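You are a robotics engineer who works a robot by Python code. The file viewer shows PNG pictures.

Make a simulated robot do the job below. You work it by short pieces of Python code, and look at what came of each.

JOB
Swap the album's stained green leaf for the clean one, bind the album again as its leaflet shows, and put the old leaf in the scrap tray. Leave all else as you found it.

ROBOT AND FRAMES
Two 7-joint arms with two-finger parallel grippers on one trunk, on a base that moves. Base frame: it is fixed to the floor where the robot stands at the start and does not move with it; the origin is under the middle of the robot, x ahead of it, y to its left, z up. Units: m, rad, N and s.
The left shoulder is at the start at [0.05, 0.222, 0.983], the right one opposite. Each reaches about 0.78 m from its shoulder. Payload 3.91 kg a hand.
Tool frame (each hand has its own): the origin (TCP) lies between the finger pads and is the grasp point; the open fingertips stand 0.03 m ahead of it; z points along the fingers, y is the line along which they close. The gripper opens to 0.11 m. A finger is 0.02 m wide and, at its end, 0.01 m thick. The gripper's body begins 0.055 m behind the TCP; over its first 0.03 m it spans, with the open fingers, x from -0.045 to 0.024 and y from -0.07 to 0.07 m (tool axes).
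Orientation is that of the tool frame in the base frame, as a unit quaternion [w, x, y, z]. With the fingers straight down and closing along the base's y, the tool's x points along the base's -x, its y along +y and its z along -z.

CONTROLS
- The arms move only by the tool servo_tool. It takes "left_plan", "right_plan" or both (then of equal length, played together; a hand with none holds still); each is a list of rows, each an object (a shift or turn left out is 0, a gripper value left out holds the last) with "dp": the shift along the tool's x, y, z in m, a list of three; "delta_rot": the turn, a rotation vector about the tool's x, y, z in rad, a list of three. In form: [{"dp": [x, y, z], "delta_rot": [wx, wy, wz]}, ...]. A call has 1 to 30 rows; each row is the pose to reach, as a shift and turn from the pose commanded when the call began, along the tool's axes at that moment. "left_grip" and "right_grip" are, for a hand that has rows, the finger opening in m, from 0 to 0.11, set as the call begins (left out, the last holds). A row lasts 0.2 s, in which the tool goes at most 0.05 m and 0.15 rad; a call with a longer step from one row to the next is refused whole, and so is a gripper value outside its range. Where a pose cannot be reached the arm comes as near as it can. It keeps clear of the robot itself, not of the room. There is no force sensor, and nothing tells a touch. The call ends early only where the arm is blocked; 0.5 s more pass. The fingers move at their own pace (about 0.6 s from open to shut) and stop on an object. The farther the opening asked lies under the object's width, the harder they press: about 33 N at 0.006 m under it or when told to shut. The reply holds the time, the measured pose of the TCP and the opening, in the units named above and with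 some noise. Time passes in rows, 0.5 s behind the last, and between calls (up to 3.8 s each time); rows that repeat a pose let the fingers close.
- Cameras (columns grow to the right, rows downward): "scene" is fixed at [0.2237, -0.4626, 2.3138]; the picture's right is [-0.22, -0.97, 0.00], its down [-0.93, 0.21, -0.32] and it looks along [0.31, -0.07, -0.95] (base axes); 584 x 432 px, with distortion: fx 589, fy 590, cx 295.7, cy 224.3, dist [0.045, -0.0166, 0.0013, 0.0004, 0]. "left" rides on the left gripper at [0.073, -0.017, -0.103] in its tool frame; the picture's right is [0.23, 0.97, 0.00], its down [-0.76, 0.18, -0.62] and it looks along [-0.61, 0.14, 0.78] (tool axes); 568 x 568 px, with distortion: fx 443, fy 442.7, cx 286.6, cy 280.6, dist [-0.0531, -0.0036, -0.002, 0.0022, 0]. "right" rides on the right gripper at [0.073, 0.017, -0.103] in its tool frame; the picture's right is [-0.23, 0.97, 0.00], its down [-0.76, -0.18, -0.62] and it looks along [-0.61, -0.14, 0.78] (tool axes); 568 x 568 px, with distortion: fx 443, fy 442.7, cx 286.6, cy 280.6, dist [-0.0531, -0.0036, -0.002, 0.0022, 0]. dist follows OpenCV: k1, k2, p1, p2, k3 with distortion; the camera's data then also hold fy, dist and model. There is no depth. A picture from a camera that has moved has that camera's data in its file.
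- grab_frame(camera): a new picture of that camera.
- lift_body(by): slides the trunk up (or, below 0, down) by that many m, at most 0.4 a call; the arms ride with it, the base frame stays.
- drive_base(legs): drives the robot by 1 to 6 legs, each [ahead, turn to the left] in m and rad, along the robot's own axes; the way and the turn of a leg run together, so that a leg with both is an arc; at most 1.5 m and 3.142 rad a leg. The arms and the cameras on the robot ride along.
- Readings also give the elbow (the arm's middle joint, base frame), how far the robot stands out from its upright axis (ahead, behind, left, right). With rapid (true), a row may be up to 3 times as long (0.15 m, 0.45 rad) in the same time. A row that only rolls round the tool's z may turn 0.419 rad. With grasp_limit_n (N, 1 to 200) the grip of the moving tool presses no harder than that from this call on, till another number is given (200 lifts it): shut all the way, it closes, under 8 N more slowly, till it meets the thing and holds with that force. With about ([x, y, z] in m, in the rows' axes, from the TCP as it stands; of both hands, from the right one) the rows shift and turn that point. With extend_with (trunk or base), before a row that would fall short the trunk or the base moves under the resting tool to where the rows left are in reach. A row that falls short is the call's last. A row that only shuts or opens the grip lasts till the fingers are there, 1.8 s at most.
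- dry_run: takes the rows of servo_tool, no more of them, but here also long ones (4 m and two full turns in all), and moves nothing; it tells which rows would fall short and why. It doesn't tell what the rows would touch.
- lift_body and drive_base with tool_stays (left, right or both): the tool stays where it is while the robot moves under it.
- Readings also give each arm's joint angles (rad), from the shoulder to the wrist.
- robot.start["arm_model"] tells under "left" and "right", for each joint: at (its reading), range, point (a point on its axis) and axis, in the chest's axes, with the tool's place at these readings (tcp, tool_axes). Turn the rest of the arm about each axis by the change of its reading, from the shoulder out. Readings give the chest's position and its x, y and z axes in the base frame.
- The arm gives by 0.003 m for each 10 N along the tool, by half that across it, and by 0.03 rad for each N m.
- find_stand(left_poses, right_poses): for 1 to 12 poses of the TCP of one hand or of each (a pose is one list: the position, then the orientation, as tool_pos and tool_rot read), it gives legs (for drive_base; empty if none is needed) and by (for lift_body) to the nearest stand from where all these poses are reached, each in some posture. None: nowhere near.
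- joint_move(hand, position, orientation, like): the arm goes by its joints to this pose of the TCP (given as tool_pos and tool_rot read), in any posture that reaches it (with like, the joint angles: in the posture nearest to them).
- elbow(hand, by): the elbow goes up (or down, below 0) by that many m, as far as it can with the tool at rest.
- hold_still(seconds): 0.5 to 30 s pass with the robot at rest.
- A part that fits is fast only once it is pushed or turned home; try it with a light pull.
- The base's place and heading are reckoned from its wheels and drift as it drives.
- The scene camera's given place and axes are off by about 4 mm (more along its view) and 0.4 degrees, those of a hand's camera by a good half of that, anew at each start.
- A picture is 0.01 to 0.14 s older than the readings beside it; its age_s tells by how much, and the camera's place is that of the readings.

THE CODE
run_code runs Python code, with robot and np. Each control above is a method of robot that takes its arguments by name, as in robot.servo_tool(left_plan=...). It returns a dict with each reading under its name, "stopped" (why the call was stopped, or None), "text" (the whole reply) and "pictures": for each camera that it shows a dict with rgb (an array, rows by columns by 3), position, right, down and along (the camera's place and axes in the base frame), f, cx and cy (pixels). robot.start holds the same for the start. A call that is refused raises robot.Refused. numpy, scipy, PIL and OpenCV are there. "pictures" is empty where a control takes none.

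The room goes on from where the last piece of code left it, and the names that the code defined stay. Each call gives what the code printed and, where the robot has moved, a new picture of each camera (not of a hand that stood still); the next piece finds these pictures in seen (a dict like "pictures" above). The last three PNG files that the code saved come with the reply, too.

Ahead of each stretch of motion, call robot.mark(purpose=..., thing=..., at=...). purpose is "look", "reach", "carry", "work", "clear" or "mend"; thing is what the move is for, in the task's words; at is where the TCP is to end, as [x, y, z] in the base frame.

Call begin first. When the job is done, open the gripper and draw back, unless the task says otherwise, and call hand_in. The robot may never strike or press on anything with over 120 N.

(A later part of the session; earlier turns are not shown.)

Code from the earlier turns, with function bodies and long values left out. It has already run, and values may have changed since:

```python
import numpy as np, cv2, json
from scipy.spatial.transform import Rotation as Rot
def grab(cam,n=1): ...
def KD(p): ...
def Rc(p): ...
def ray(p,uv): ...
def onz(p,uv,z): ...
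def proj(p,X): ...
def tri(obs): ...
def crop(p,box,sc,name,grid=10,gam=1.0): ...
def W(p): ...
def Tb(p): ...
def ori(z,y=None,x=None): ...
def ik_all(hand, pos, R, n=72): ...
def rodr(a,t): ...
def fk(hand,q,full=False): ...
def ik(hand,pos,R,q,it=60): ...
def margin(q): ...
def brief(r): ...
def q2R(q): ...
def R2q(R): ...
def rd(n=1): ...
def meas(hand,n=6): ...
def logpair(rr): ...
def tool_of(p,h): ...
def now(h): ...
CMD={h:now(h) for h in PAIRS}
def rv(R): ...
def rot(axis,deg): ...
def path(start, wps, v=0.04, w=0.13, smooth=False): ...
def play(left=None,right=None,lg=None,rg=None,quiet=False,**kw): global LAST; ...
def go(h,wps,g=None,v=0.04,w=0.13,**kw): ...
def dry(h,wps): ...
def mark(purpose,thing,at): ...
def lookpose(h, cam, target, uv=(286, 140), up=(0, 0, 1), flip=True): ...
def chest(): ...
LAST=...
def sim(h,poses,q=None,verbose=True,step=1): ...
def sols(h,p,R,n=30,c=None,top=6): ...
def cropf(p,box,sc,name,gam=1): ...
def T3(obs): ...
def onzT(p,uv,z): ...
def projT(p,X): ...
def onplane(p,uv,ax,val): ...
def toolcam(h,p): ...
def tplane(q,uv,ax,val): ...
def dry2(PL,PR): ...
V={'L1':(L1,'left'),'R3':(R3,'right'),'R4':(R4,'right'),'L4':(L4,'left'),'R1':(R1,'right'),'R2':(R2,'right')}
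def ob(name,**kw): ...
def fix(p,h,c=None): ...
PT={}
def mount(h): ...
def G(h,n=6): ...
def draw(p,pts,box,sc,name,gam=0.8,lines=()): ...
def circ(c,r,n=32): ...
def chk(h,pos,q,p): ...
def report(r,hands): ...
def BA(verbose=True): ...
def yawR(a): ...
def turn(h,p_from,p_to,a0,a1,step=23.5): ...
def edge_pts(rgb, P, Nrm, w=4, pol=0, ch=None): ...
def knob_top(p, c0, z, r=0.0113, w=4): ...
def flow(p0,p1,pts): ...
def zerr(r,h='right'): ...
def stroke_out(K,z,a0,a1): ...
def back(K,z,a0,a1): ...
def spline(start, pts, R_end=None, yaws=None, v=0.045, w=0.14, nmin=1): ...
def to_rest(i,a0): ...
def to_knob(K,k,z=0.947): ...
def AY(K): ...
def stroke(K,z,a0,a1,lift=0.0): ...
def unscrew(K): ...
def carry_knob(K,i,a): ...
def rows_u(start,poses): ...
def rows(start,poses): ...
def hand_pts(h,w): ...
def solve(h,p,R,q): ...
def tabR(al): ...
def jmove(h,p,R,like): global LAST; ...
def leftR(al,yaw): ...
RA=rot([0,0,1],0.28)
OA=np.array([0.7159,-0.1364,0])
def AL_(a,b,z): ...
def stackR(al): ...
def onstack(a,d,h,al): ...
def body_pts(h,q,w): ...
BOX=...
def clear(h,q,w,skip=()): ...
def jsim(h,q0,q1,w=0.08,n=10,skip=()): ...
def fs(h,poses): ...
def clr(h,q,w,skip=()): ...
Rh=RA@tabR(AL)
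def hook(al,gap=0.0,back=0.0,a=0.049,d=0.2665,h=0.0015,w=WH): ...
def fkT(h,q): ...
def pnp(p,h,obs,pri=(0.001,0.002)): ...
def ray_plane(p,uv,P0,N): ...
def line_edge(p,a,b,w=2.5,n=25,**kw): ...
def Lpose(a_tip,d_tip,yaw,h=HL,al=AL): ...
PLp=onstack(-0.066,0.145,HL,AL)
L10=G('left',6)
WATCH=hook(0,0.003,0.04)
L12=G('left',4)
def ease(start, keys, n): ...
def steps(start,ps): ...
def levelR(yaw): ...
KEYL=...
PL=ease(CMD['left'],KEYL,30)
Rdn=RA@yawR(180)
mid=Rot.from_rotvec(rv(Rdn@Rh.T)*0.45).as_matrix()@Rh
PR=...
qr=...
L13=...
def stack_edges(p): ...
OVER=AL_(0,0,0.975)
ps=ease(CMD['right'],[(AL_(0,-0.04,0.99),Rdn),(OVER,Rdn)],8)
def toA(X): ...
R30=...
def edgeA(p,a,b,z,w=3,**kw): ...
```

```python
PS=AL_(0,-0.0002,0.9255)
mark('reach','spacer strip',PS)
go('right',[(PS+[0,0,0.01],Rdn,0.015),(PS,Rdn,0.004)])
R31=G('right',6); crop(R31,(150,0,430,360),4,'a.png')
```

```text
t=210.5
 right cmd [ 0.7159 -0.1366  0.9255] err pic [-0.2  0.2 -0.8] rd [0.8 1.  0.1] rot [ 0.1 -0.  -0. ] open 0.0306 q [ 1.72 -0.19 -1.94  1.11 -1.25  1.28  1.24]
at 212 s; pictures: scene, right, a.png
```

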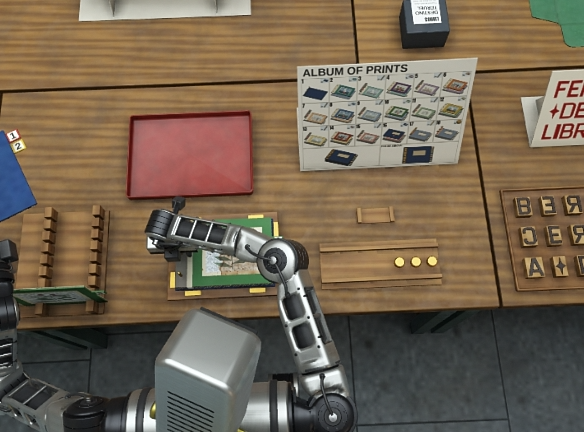

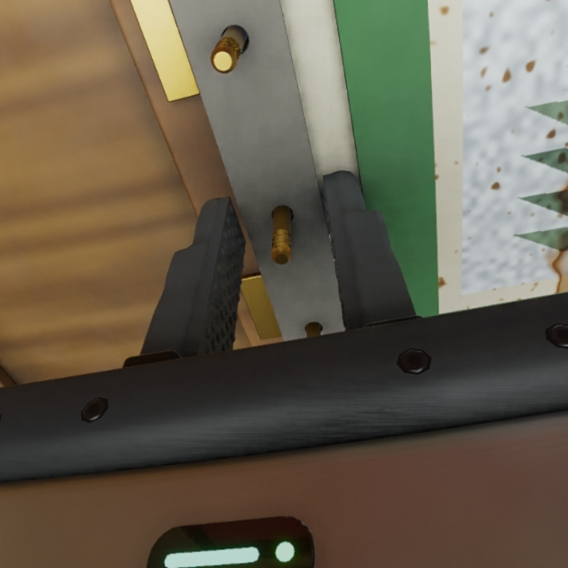

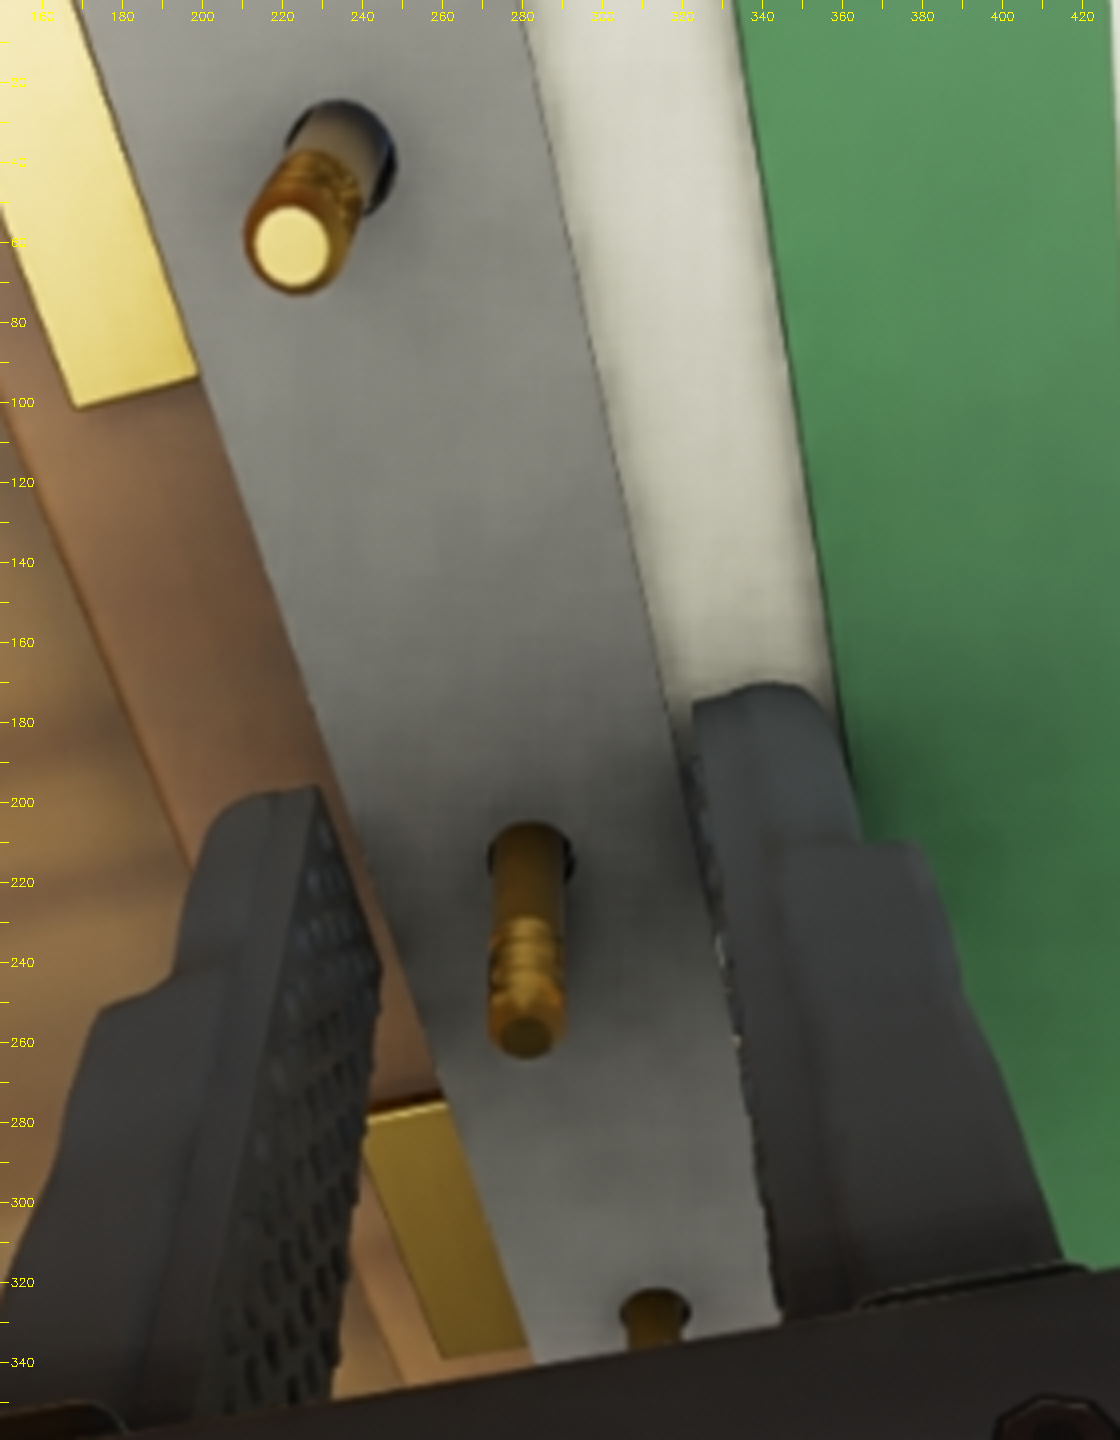

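```python
R31=pnp(R31,'right',[('p2',(280.7,258.7)),('p1',(222.2,61)),('stop4c',(199,93.3)),(AL_(0.0562,0,.8982),(234.5,39.5)),(AL_(0,0,.8982),(282,214.7)),(AL_(-0.0558,0,.8982),(313,327.5))])
r=go('right',[(None,None)]*2,g=0.018,grasp_limit_n=18)
R32=G('right',6)
mark('carry','spacer strip',PS+[0,0,0.034])
go('right',[(PS+[0,0,0.004],Rdn,0.002),(PS+[0,0,0.033],Rdn,0.006)])
R33=G('right',8); crop(R32,(150,0,430,360),3,'a.png'); crop(R33,(150,0,430,360),4,'b.png')
```

```text
pnp res [ 0.6  0.   0.8  0.3 -0.6  0.  -0.7 -0.4 -0.1 -0.2 -0.1  0.1] tool [ 0.7164 -0.1367  0.9255] vs cmd [ 0.5 -0.1 -0. ] [ 0.27 -0.14  0.05]
t=214.3
 right cmd [ 0.7159 -0.1366  0.9255] err pic [-0.3  0.4 -0.8] rd [0.7 1.1 0.2] rot [ 0.  0. -0.] open 0.0271 q [ 1.72 -0.19 -1.95  1.11 -1.25  1.28  1.24]
t=217.2
 right cmd [ 0.7159 -0.1366  0.9585] err pic [ 0.7  0.3 -0.8] rd [ 0.1  0.5 -0.6] rot [-0.   0.  -0.1] open 0.0271 q [ 1.78 -0.18 -1.9   1.12 -1.22  1.34  1.24]
at 219 s; pictures: scene, right, a.png, b.png
```

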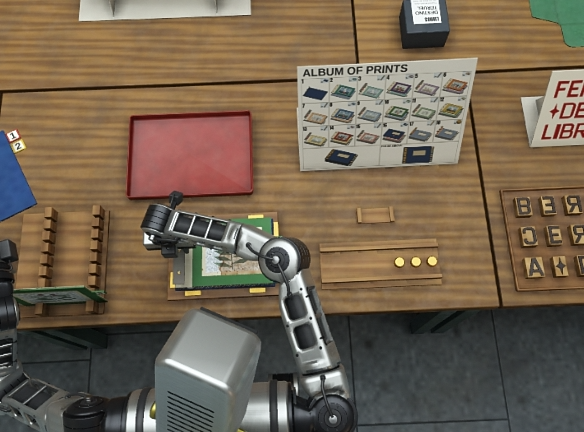

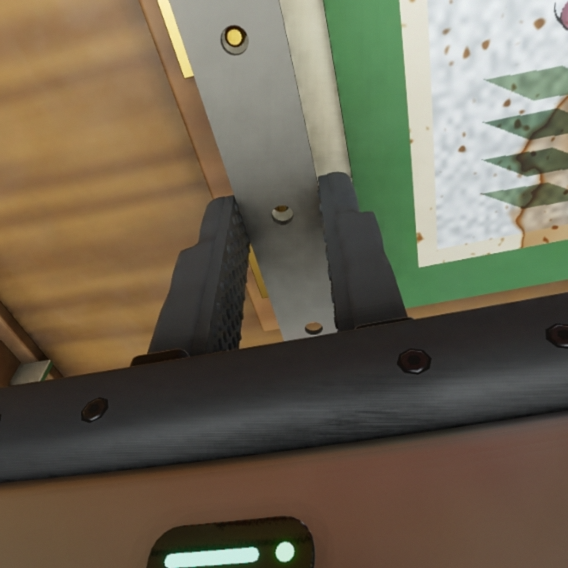

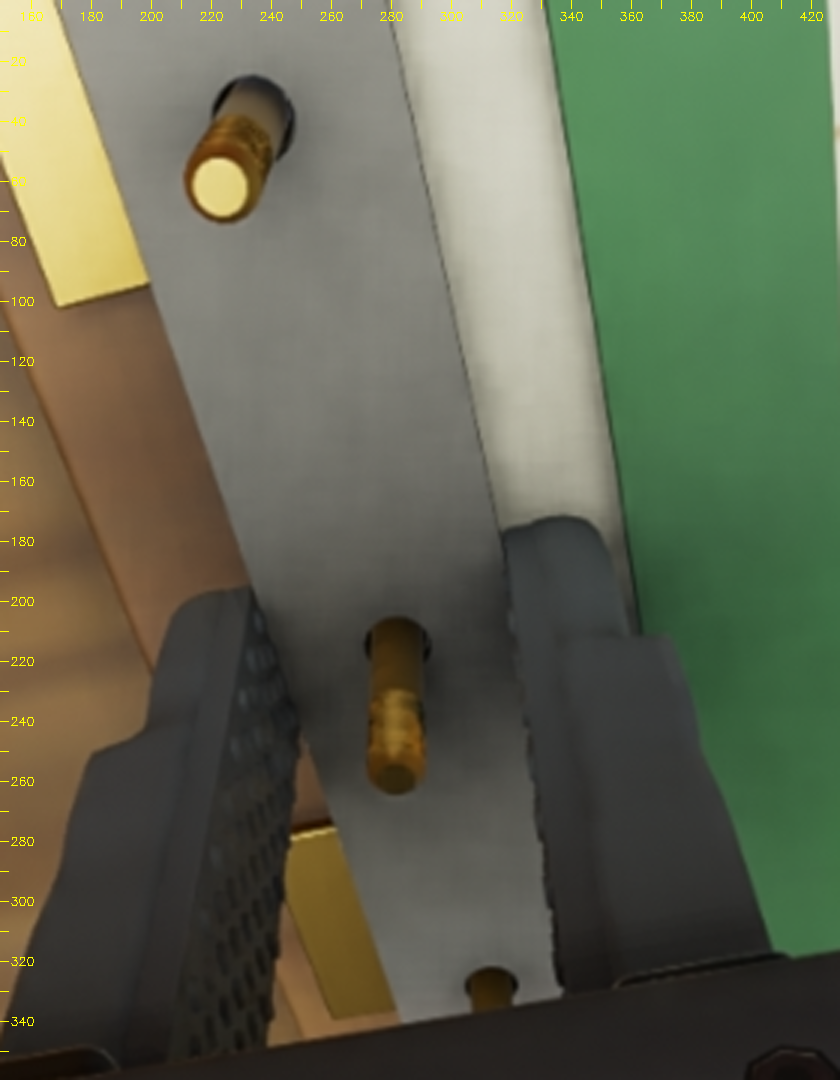

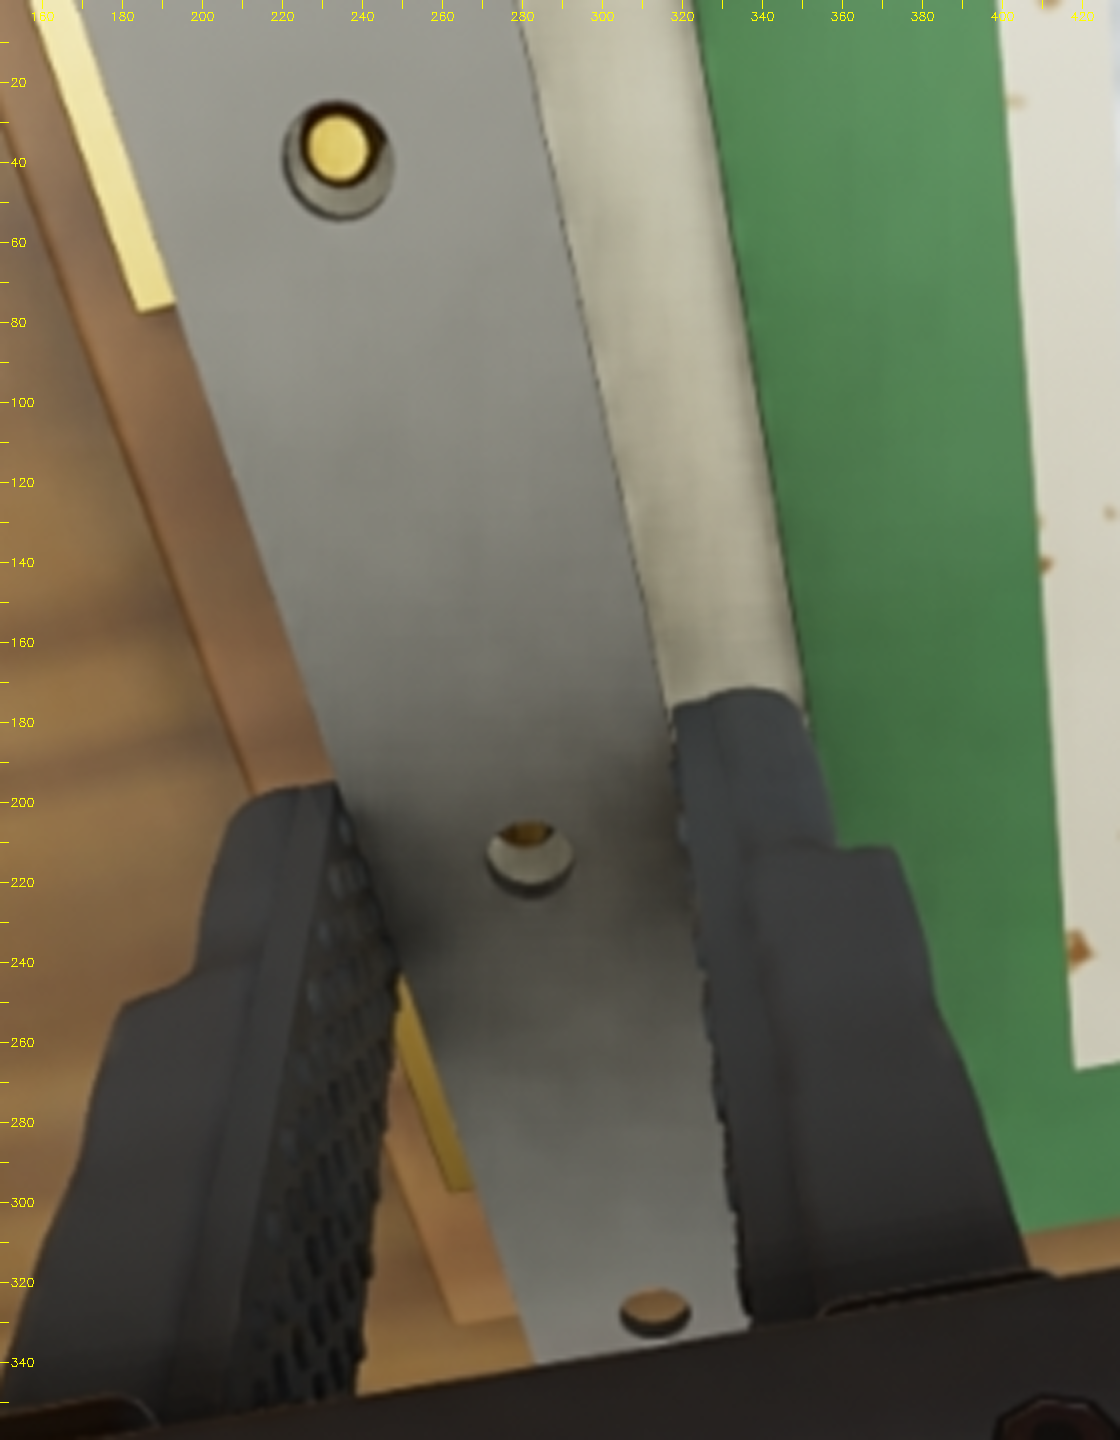

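```python
SR=np.array([0.678,-0.605,0.9072])
ps=ease(CMD['right'],[(PS+[-0.005,-0.04,0.05],Rdn),(np.array([0.68,-0.52,0.965]),Rdn),(SR+[0,0,0.012],Rdn)],17)
ps+=path(ps[-1],[(SR,Rdn,0.004)]); print(steps(CMD['right'],ps))
print(robot.dry_run(right_plan=rows(CMD['right'],ps))['text'])
mark('carry','spacer strip',SR)
play(right=ps)
R34=G('right',6); crop(R34,(100,0,480,360),3,'a.png')
```

```text
(np.float64(0.036824893845639126), np.float64(0.0))
every row is in reach
t=224.9
 right cmd [ 0.678  -0.605   0.9072] err pic [-0.6  1.   2.2] rd [1.  1.2 1. ] rot [ 0.  -0.1  0. ] open 0.0271 q [ 1.9   1.23 -2.16  1.86 -1.54  1.27  0.6 ]
at 226 s; pictures: scene, right, a.png
```

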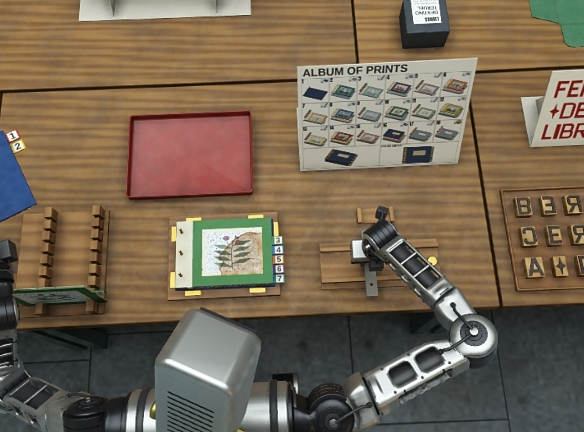

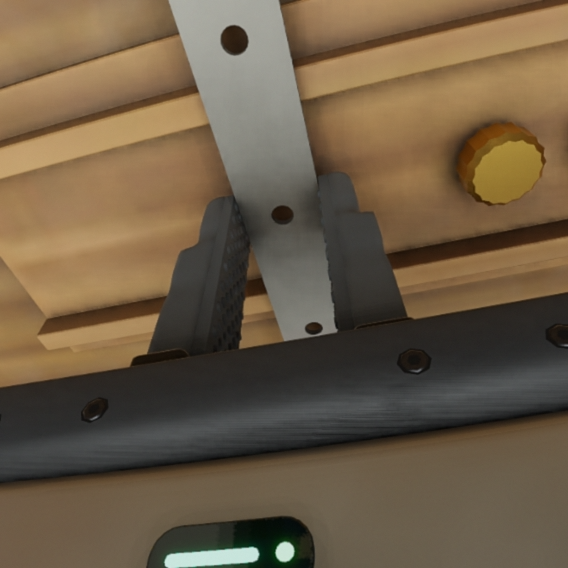

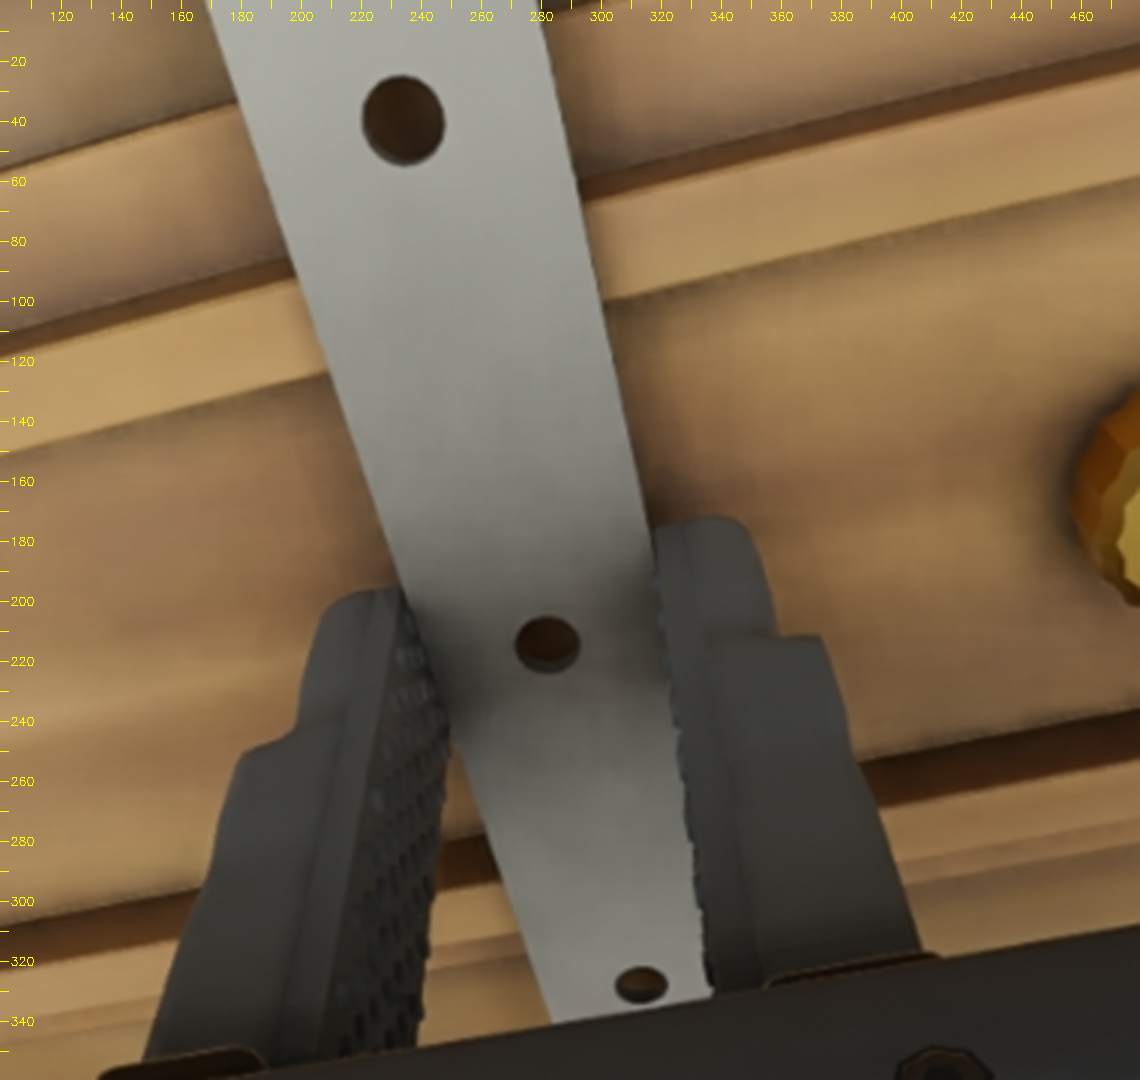

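```python
mark('clear','spacer strip',SR+[0,0,0.04])
go('right',[(None,None)],g=0.036,grasp_limit_n=200)
R35=G('right',6); print(flow(R34,R35,[(234,39),(282,214),(313,327),(480,140)]))
print(toA(PT['tab3 N']),toA(PT['tab3 F']))
AG=7.0
Rg=RA@tabR(AG); ng=-Rg[:,1]
PIVG=AL_(0,0.0139,0.8938)
def ongreen(a,d,h,al): return PIVG+stackR(al)@np.array([a,-d,h])
ATAB=0.0245; DTAB=0.2668; OVL=0.023
PG=ongreen(ATAB,DTAB,0.0029,AG)+Rg[:,2]*(OVL-0.03)      # pinch pose, leaf tipped by AG
WG=0.07
HG=ongreen(ATAB,DTAB,0.0014,0)+Rg[:,2]*(OVL-0.03)+ng*(WG/2-0.002)  # lower finger 2 mm under the tab
print(PG,HG)
PREG=HG-Rg[:,2]*0.033
mid=Rot.from_rotvec(rv(Rg@Rdn.T)*0.5).as_matrix()@Rdn
ps=path(CMD['right'],[(SR+[0,0,0.02],Rdn,0.02)])
ps+=ease(ps[-1],[(np.array([0.70,-0.54,0.975]),mid),(PREG+[0,-0.01,0.025],Rg),(PREG,Rg)],16); print(steps(CMD['right'],ps))
BOX['strip']=((0.592,-0.62,0.87),(0.764,-0.59,0.881)); BOX['album']=((0.627,-0.39,0.86),(0.806,-0.118,0.899)); BOX['posts']=((0.655,-0.14,0.86),(0.776,-0.133,0.9245))
q=np.array(LAST['right_joint angles'])
for p,R in ps[::2]+[(HG,Rg),(PG,Rg)]:
    q,e=solve('right',p,R,q); print(p.round(3),'%.4f'%e,q.round(2),clear('right',q,WG),clear('right',q,0.003,skip=('album',)))
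print(robot.dry_run(right_plan=rows(CMD['right'],ps))['text'])
```

```text
t=226.8
 right cmd [ 0.678  -0.605   0.9072] err pic [ 0.3 -0.9 -0.2] rd [0.2 0.5 0.8] rot [0.  0.1 0. ] open 0.0361 q [ 1.9   1.22 -2.16  1.86 -1.54  1.26  0.61]
[[ -9.0574 251.5401]
 [  0.9439   1.6674]
 [  0.8707   1.782 ]
 [  1.9684   1.3956]]
[ 0.0125 -0.2529  0.8982] [ 0.0339 -0.2533  0.8982]
[ 0.7417 -0.3938  0.93  ] [ 0.7416 -0.3921  0.9288]
(np.float64(0.020000000000000018), np.float64(0.14945968966519313))
[ 0.678 -0.605  0.927] 0.0000 [ 1.94  1.24 -2.14  1.87 -1.52  1.32  0.6 ] rest 0.017 strip 0.016
[ 0.68  -0.599  0.935] 0.0000 [ 1.95  1.26 -2.12  1.85 -1.44  1.31  0.55] rest 0.022 strip 0.024
[ 0.685 -0.582  0.956] 0.0001 [ 1.94  1.29 -2.07  1.79 -1.22  1.27  0.41] strip 0.033 strip 0.043
[ 0.693 -0.558  0.971] 0.0001 [ 1.88  1.29 -2.02  1.71 -0.97  1.22  0.27] strip 0.042 rest 0.060
[ 0.703 -0.532  0.975] 0.0001 [ 1.78  1.27 -1.99  1.64 -0.7   1.16  0.09] rest 0.042 rest 0.066
[ 0.719 -0.502  0.973] 0.0000 [ 1.61  1.19 -1.94  1.52 -0.36  1.13 -0.16] rest 0.039 rest 0.069
[ 0.735 -0.468  0.968] 0.0002 [ 1.43  1.08 -1.87  1.41 -0.07  1.17 -0.37] rest 0.038 rest 0.045
[ 0.742 -0.437  0.959] 0.0000 [ 1.34  1.   -1.83  1.37  0.04  1.15 -0.45] album 0.025 rest 0.030
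[ 0.742 -0.425  0.933] 0.0000 [ 1.29  0.95 -1.83  1.34  0.05  1.13 -0.51] rest 0.004 rest 0.004
[ 0.742 -0.392  0.929] 0.0000 [ 1.28  0.9  -1.82  1.38  0.06  1.05 -0.52] album 0.000 rest 0.004
[ 0.742 -0.394  0.93 ] 0.0000 [ 1.28  0.91 -1.82  1.38  0.06  1.05 -0.51] album 0.000 rest 0.005
every row is in reach
at 228 s; pictures: scene, right
```

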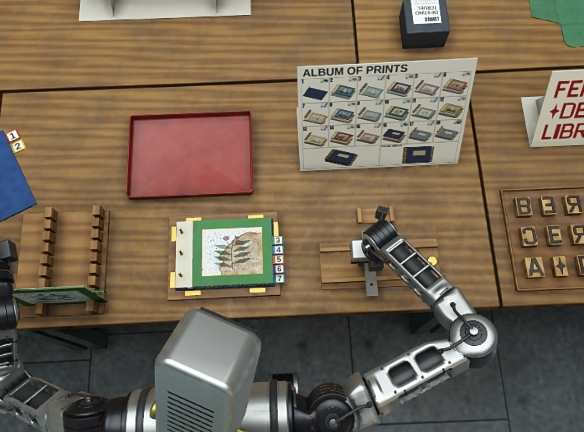

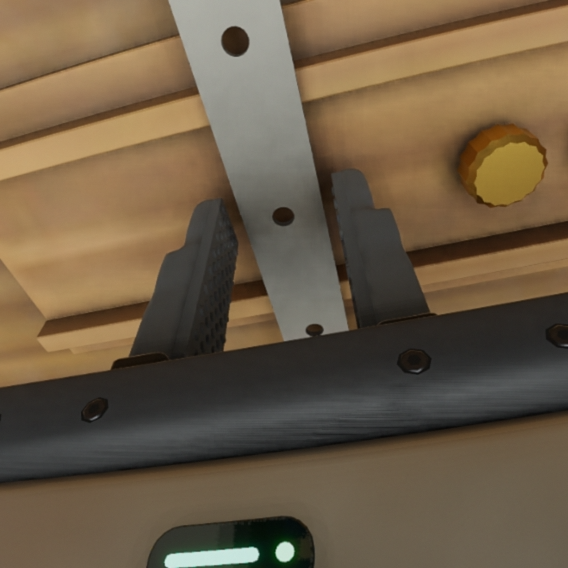

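```python
ps=path(CMD['right'],[(SR+[0,0,0.02],Rdn,0.02)])
ps+=ease(ps[-1],[(np.array([0.70,-0.54,0.975]),mid),(PREG+[0,-0.01,0.025],Rg),(PREG,Rg)],18)
mark('reach','stained green leaf',HG)
play(right=ps,rg=WG)
R36=G('right',8); draw(R36,[PT['tab3 N'],PT['tab3 F'],PT['p1'],PT['p2'],PT['p3']],(220,0,500,300),4,'a.png')
S8=grab('scene',12); crop(S8,(155,195,300,310),8,'c.png')
```

```text
t=232.5
 right cmd [ 0.7418 -0.4249  0.9328] err pic [-0.7  1.2  1.4] rd [1.1 0.3 0.2] rot [-0.2 -0.1 -0. ] open 0.0703 q [ 1.22  0.95 -1.74  1.32 -0.01  1.14 -0.48]
at 237 s; pictures: scene, right, a.png, c.png
```

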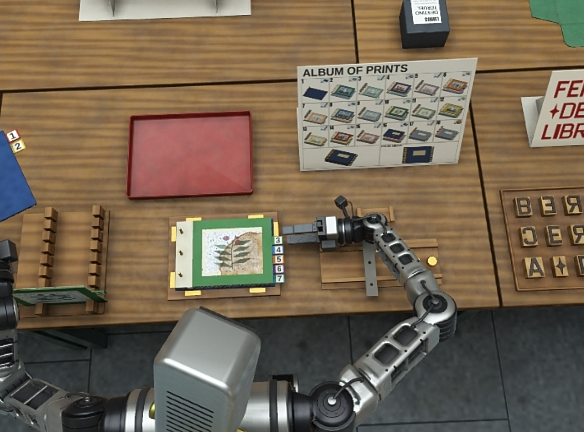

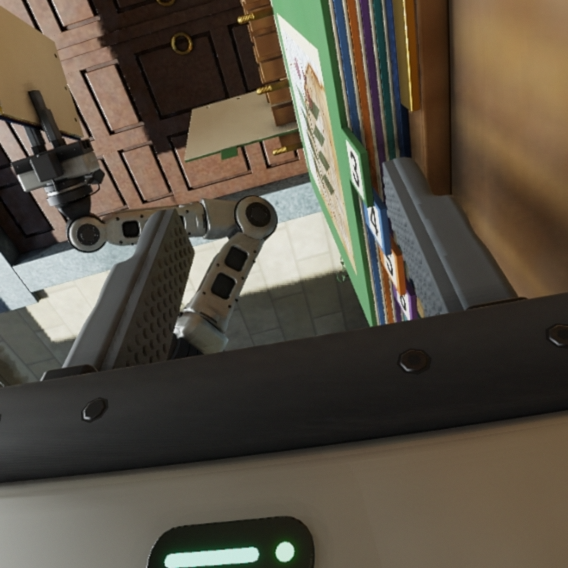

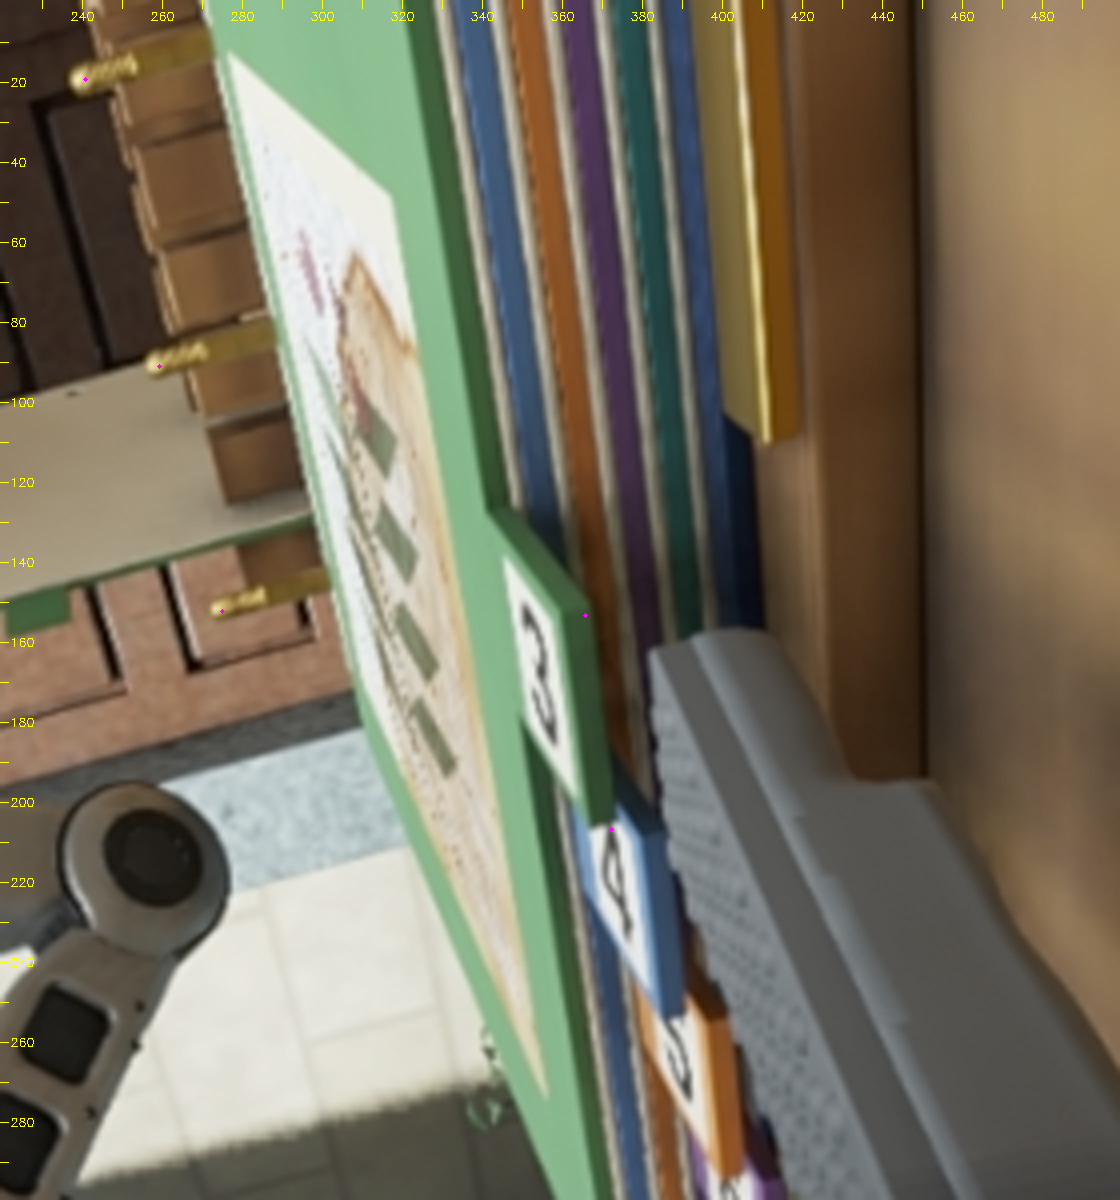

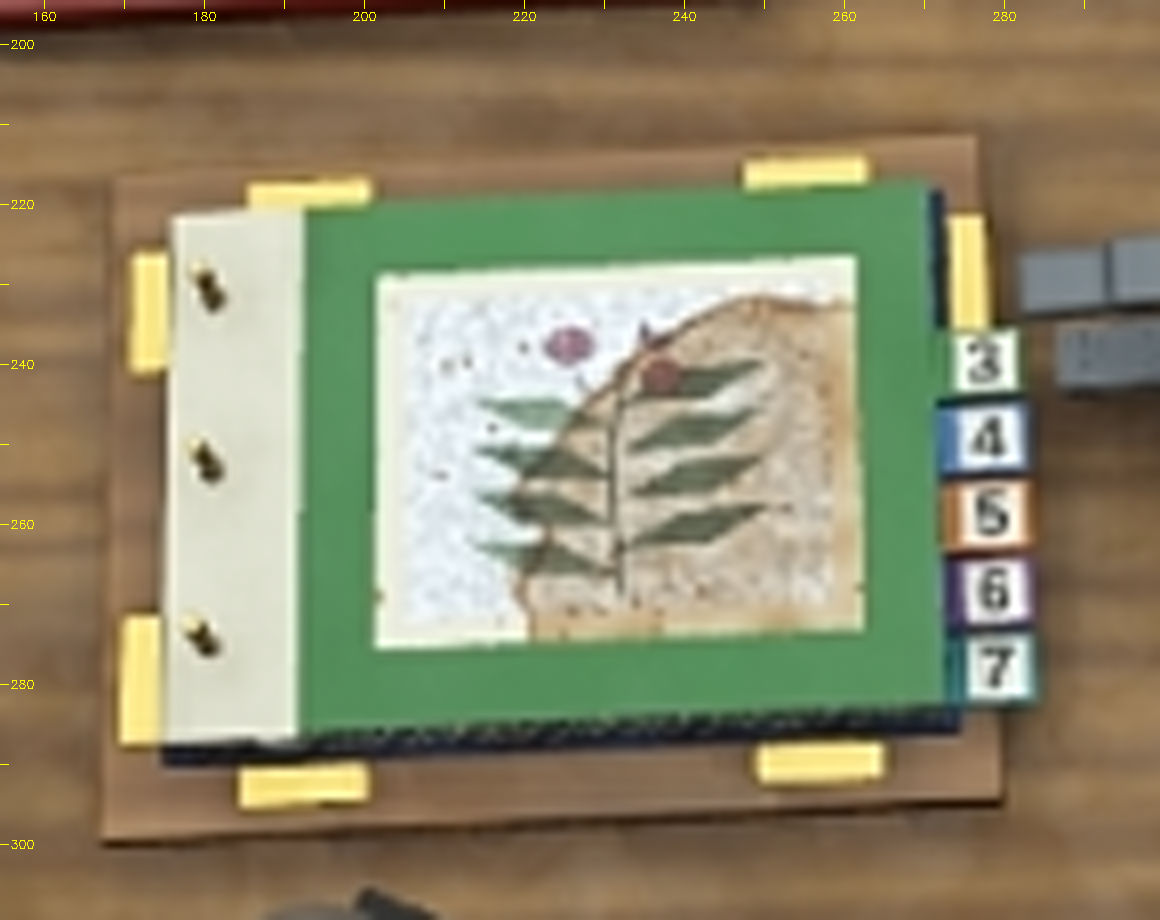

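```python
go('right',[(HG,Rg,0.011)])
R37=G('right',6)
play(right=path(CMD['right'],[(PG,Rg,0.0007)])+[(PG,Rg)]*2,rg=0.0,grasp_limit_n=40)
R38=G('right',10); crop(R38,(200,0,400,345),4,'a.png',gam=0.8)
S9=grab('scene',12); crop(S9,(155,195,300,310),8,'c.png')
```

```text
t=240.0
 right cmd [ 0.7416 -0.3921  0.9288] err pic [ 0.2 -0.2 -0. ] rd [ 0.7 -1.1  1.2] rot [-0.3 -0.2  0.1] open 0.0703 q [ 1.21  0.9  -1.73  1.36 -0.01  1.05 -0.48]
t=242.8
 right cmd [ 0.7417 -0.3938  0.93  ] err pic [-0.3  1.2  1.6] rd [ 0.4  0.8 -0.9] rot [ 0.  -0.1  0. ] open 0.0025 q [ 1.2   0.9  -1.72  1.35 -0.01  1.06 -0.48]
at 247 s; pictures: scene, right, a.png, c.png
```

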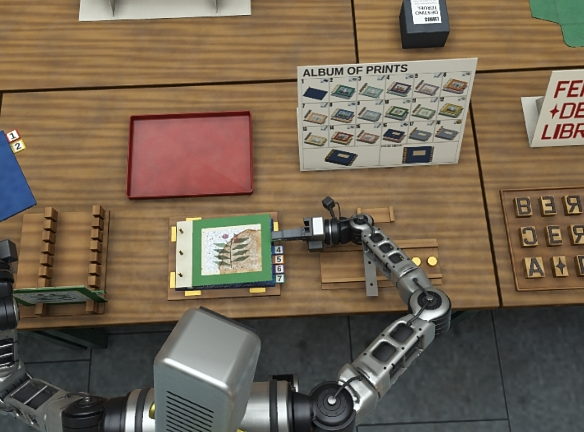

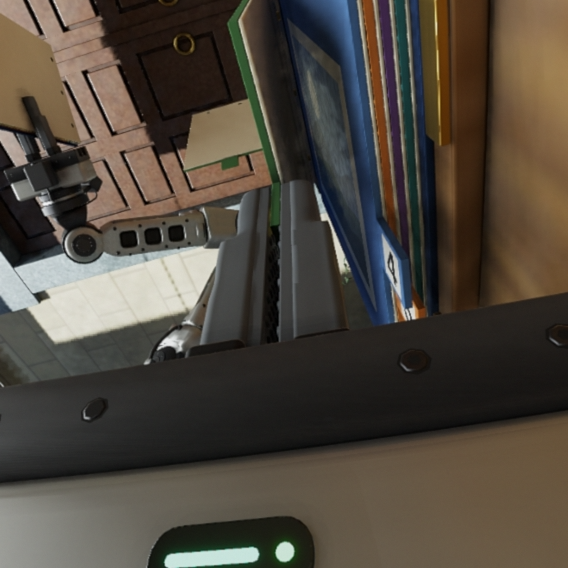

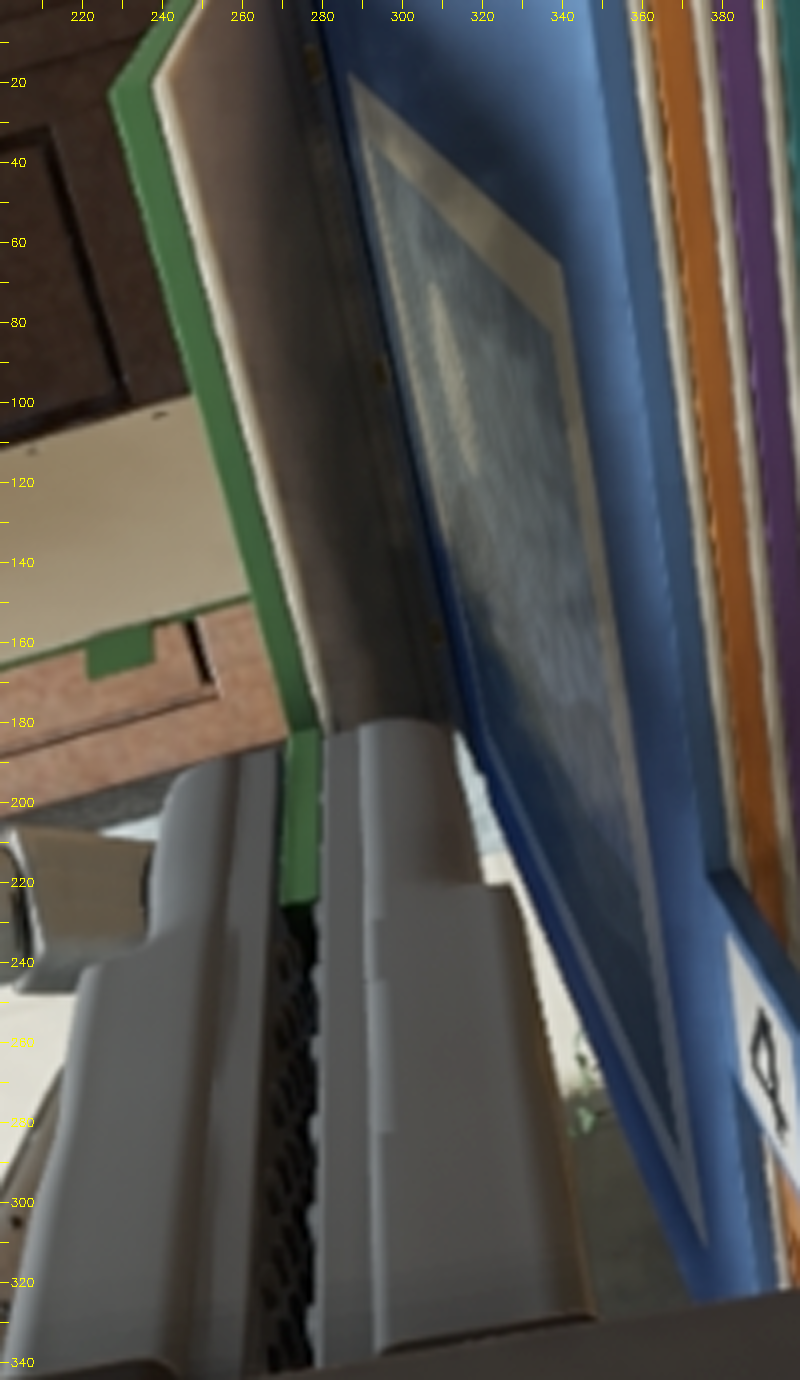

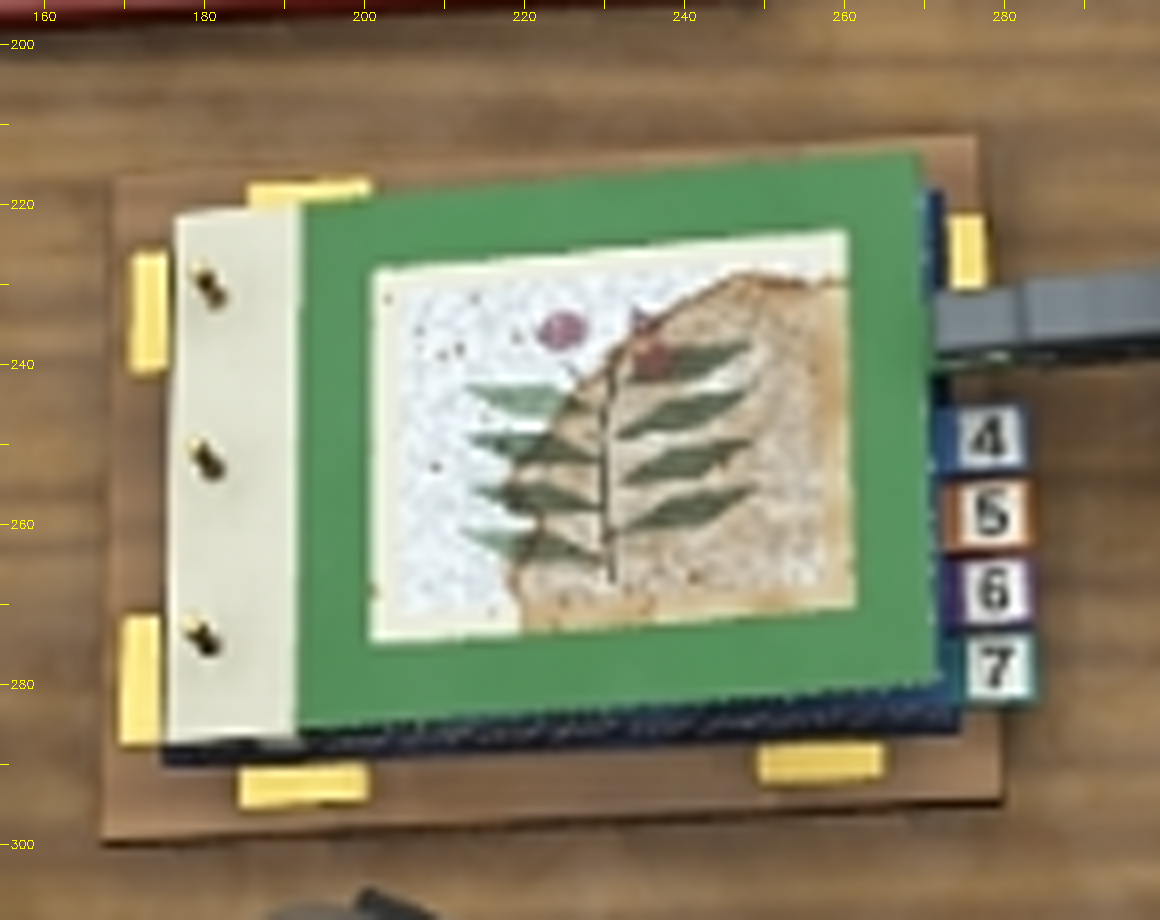

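```python
mark('carry','stained green leaf',PG+[0,0,0.04])
go('right',[(PG+[0,0,0.026],Rg,0.004)])
R39=G('right',10); S10=grab('scene',16)
crop(R39,(200,0,400,240),5,'a.png',gam=0.7); crop(S10,(155,195,300,310),8,'c.png')
```

```text
t=248.4
 right cmd [ 0.7417 -0.3938  0.956 ] err pic [ 0.8  0.9 -0.7] rd [ 0.   0.4 -0.3] rot [-0.2 -0.2  0. ] open 0.0025 q [ 1.25  0.94 -1.72  1.42 -0.03  1.03 -0.42]
at 253 s; pictures: scene, right, a.png, c.png
```

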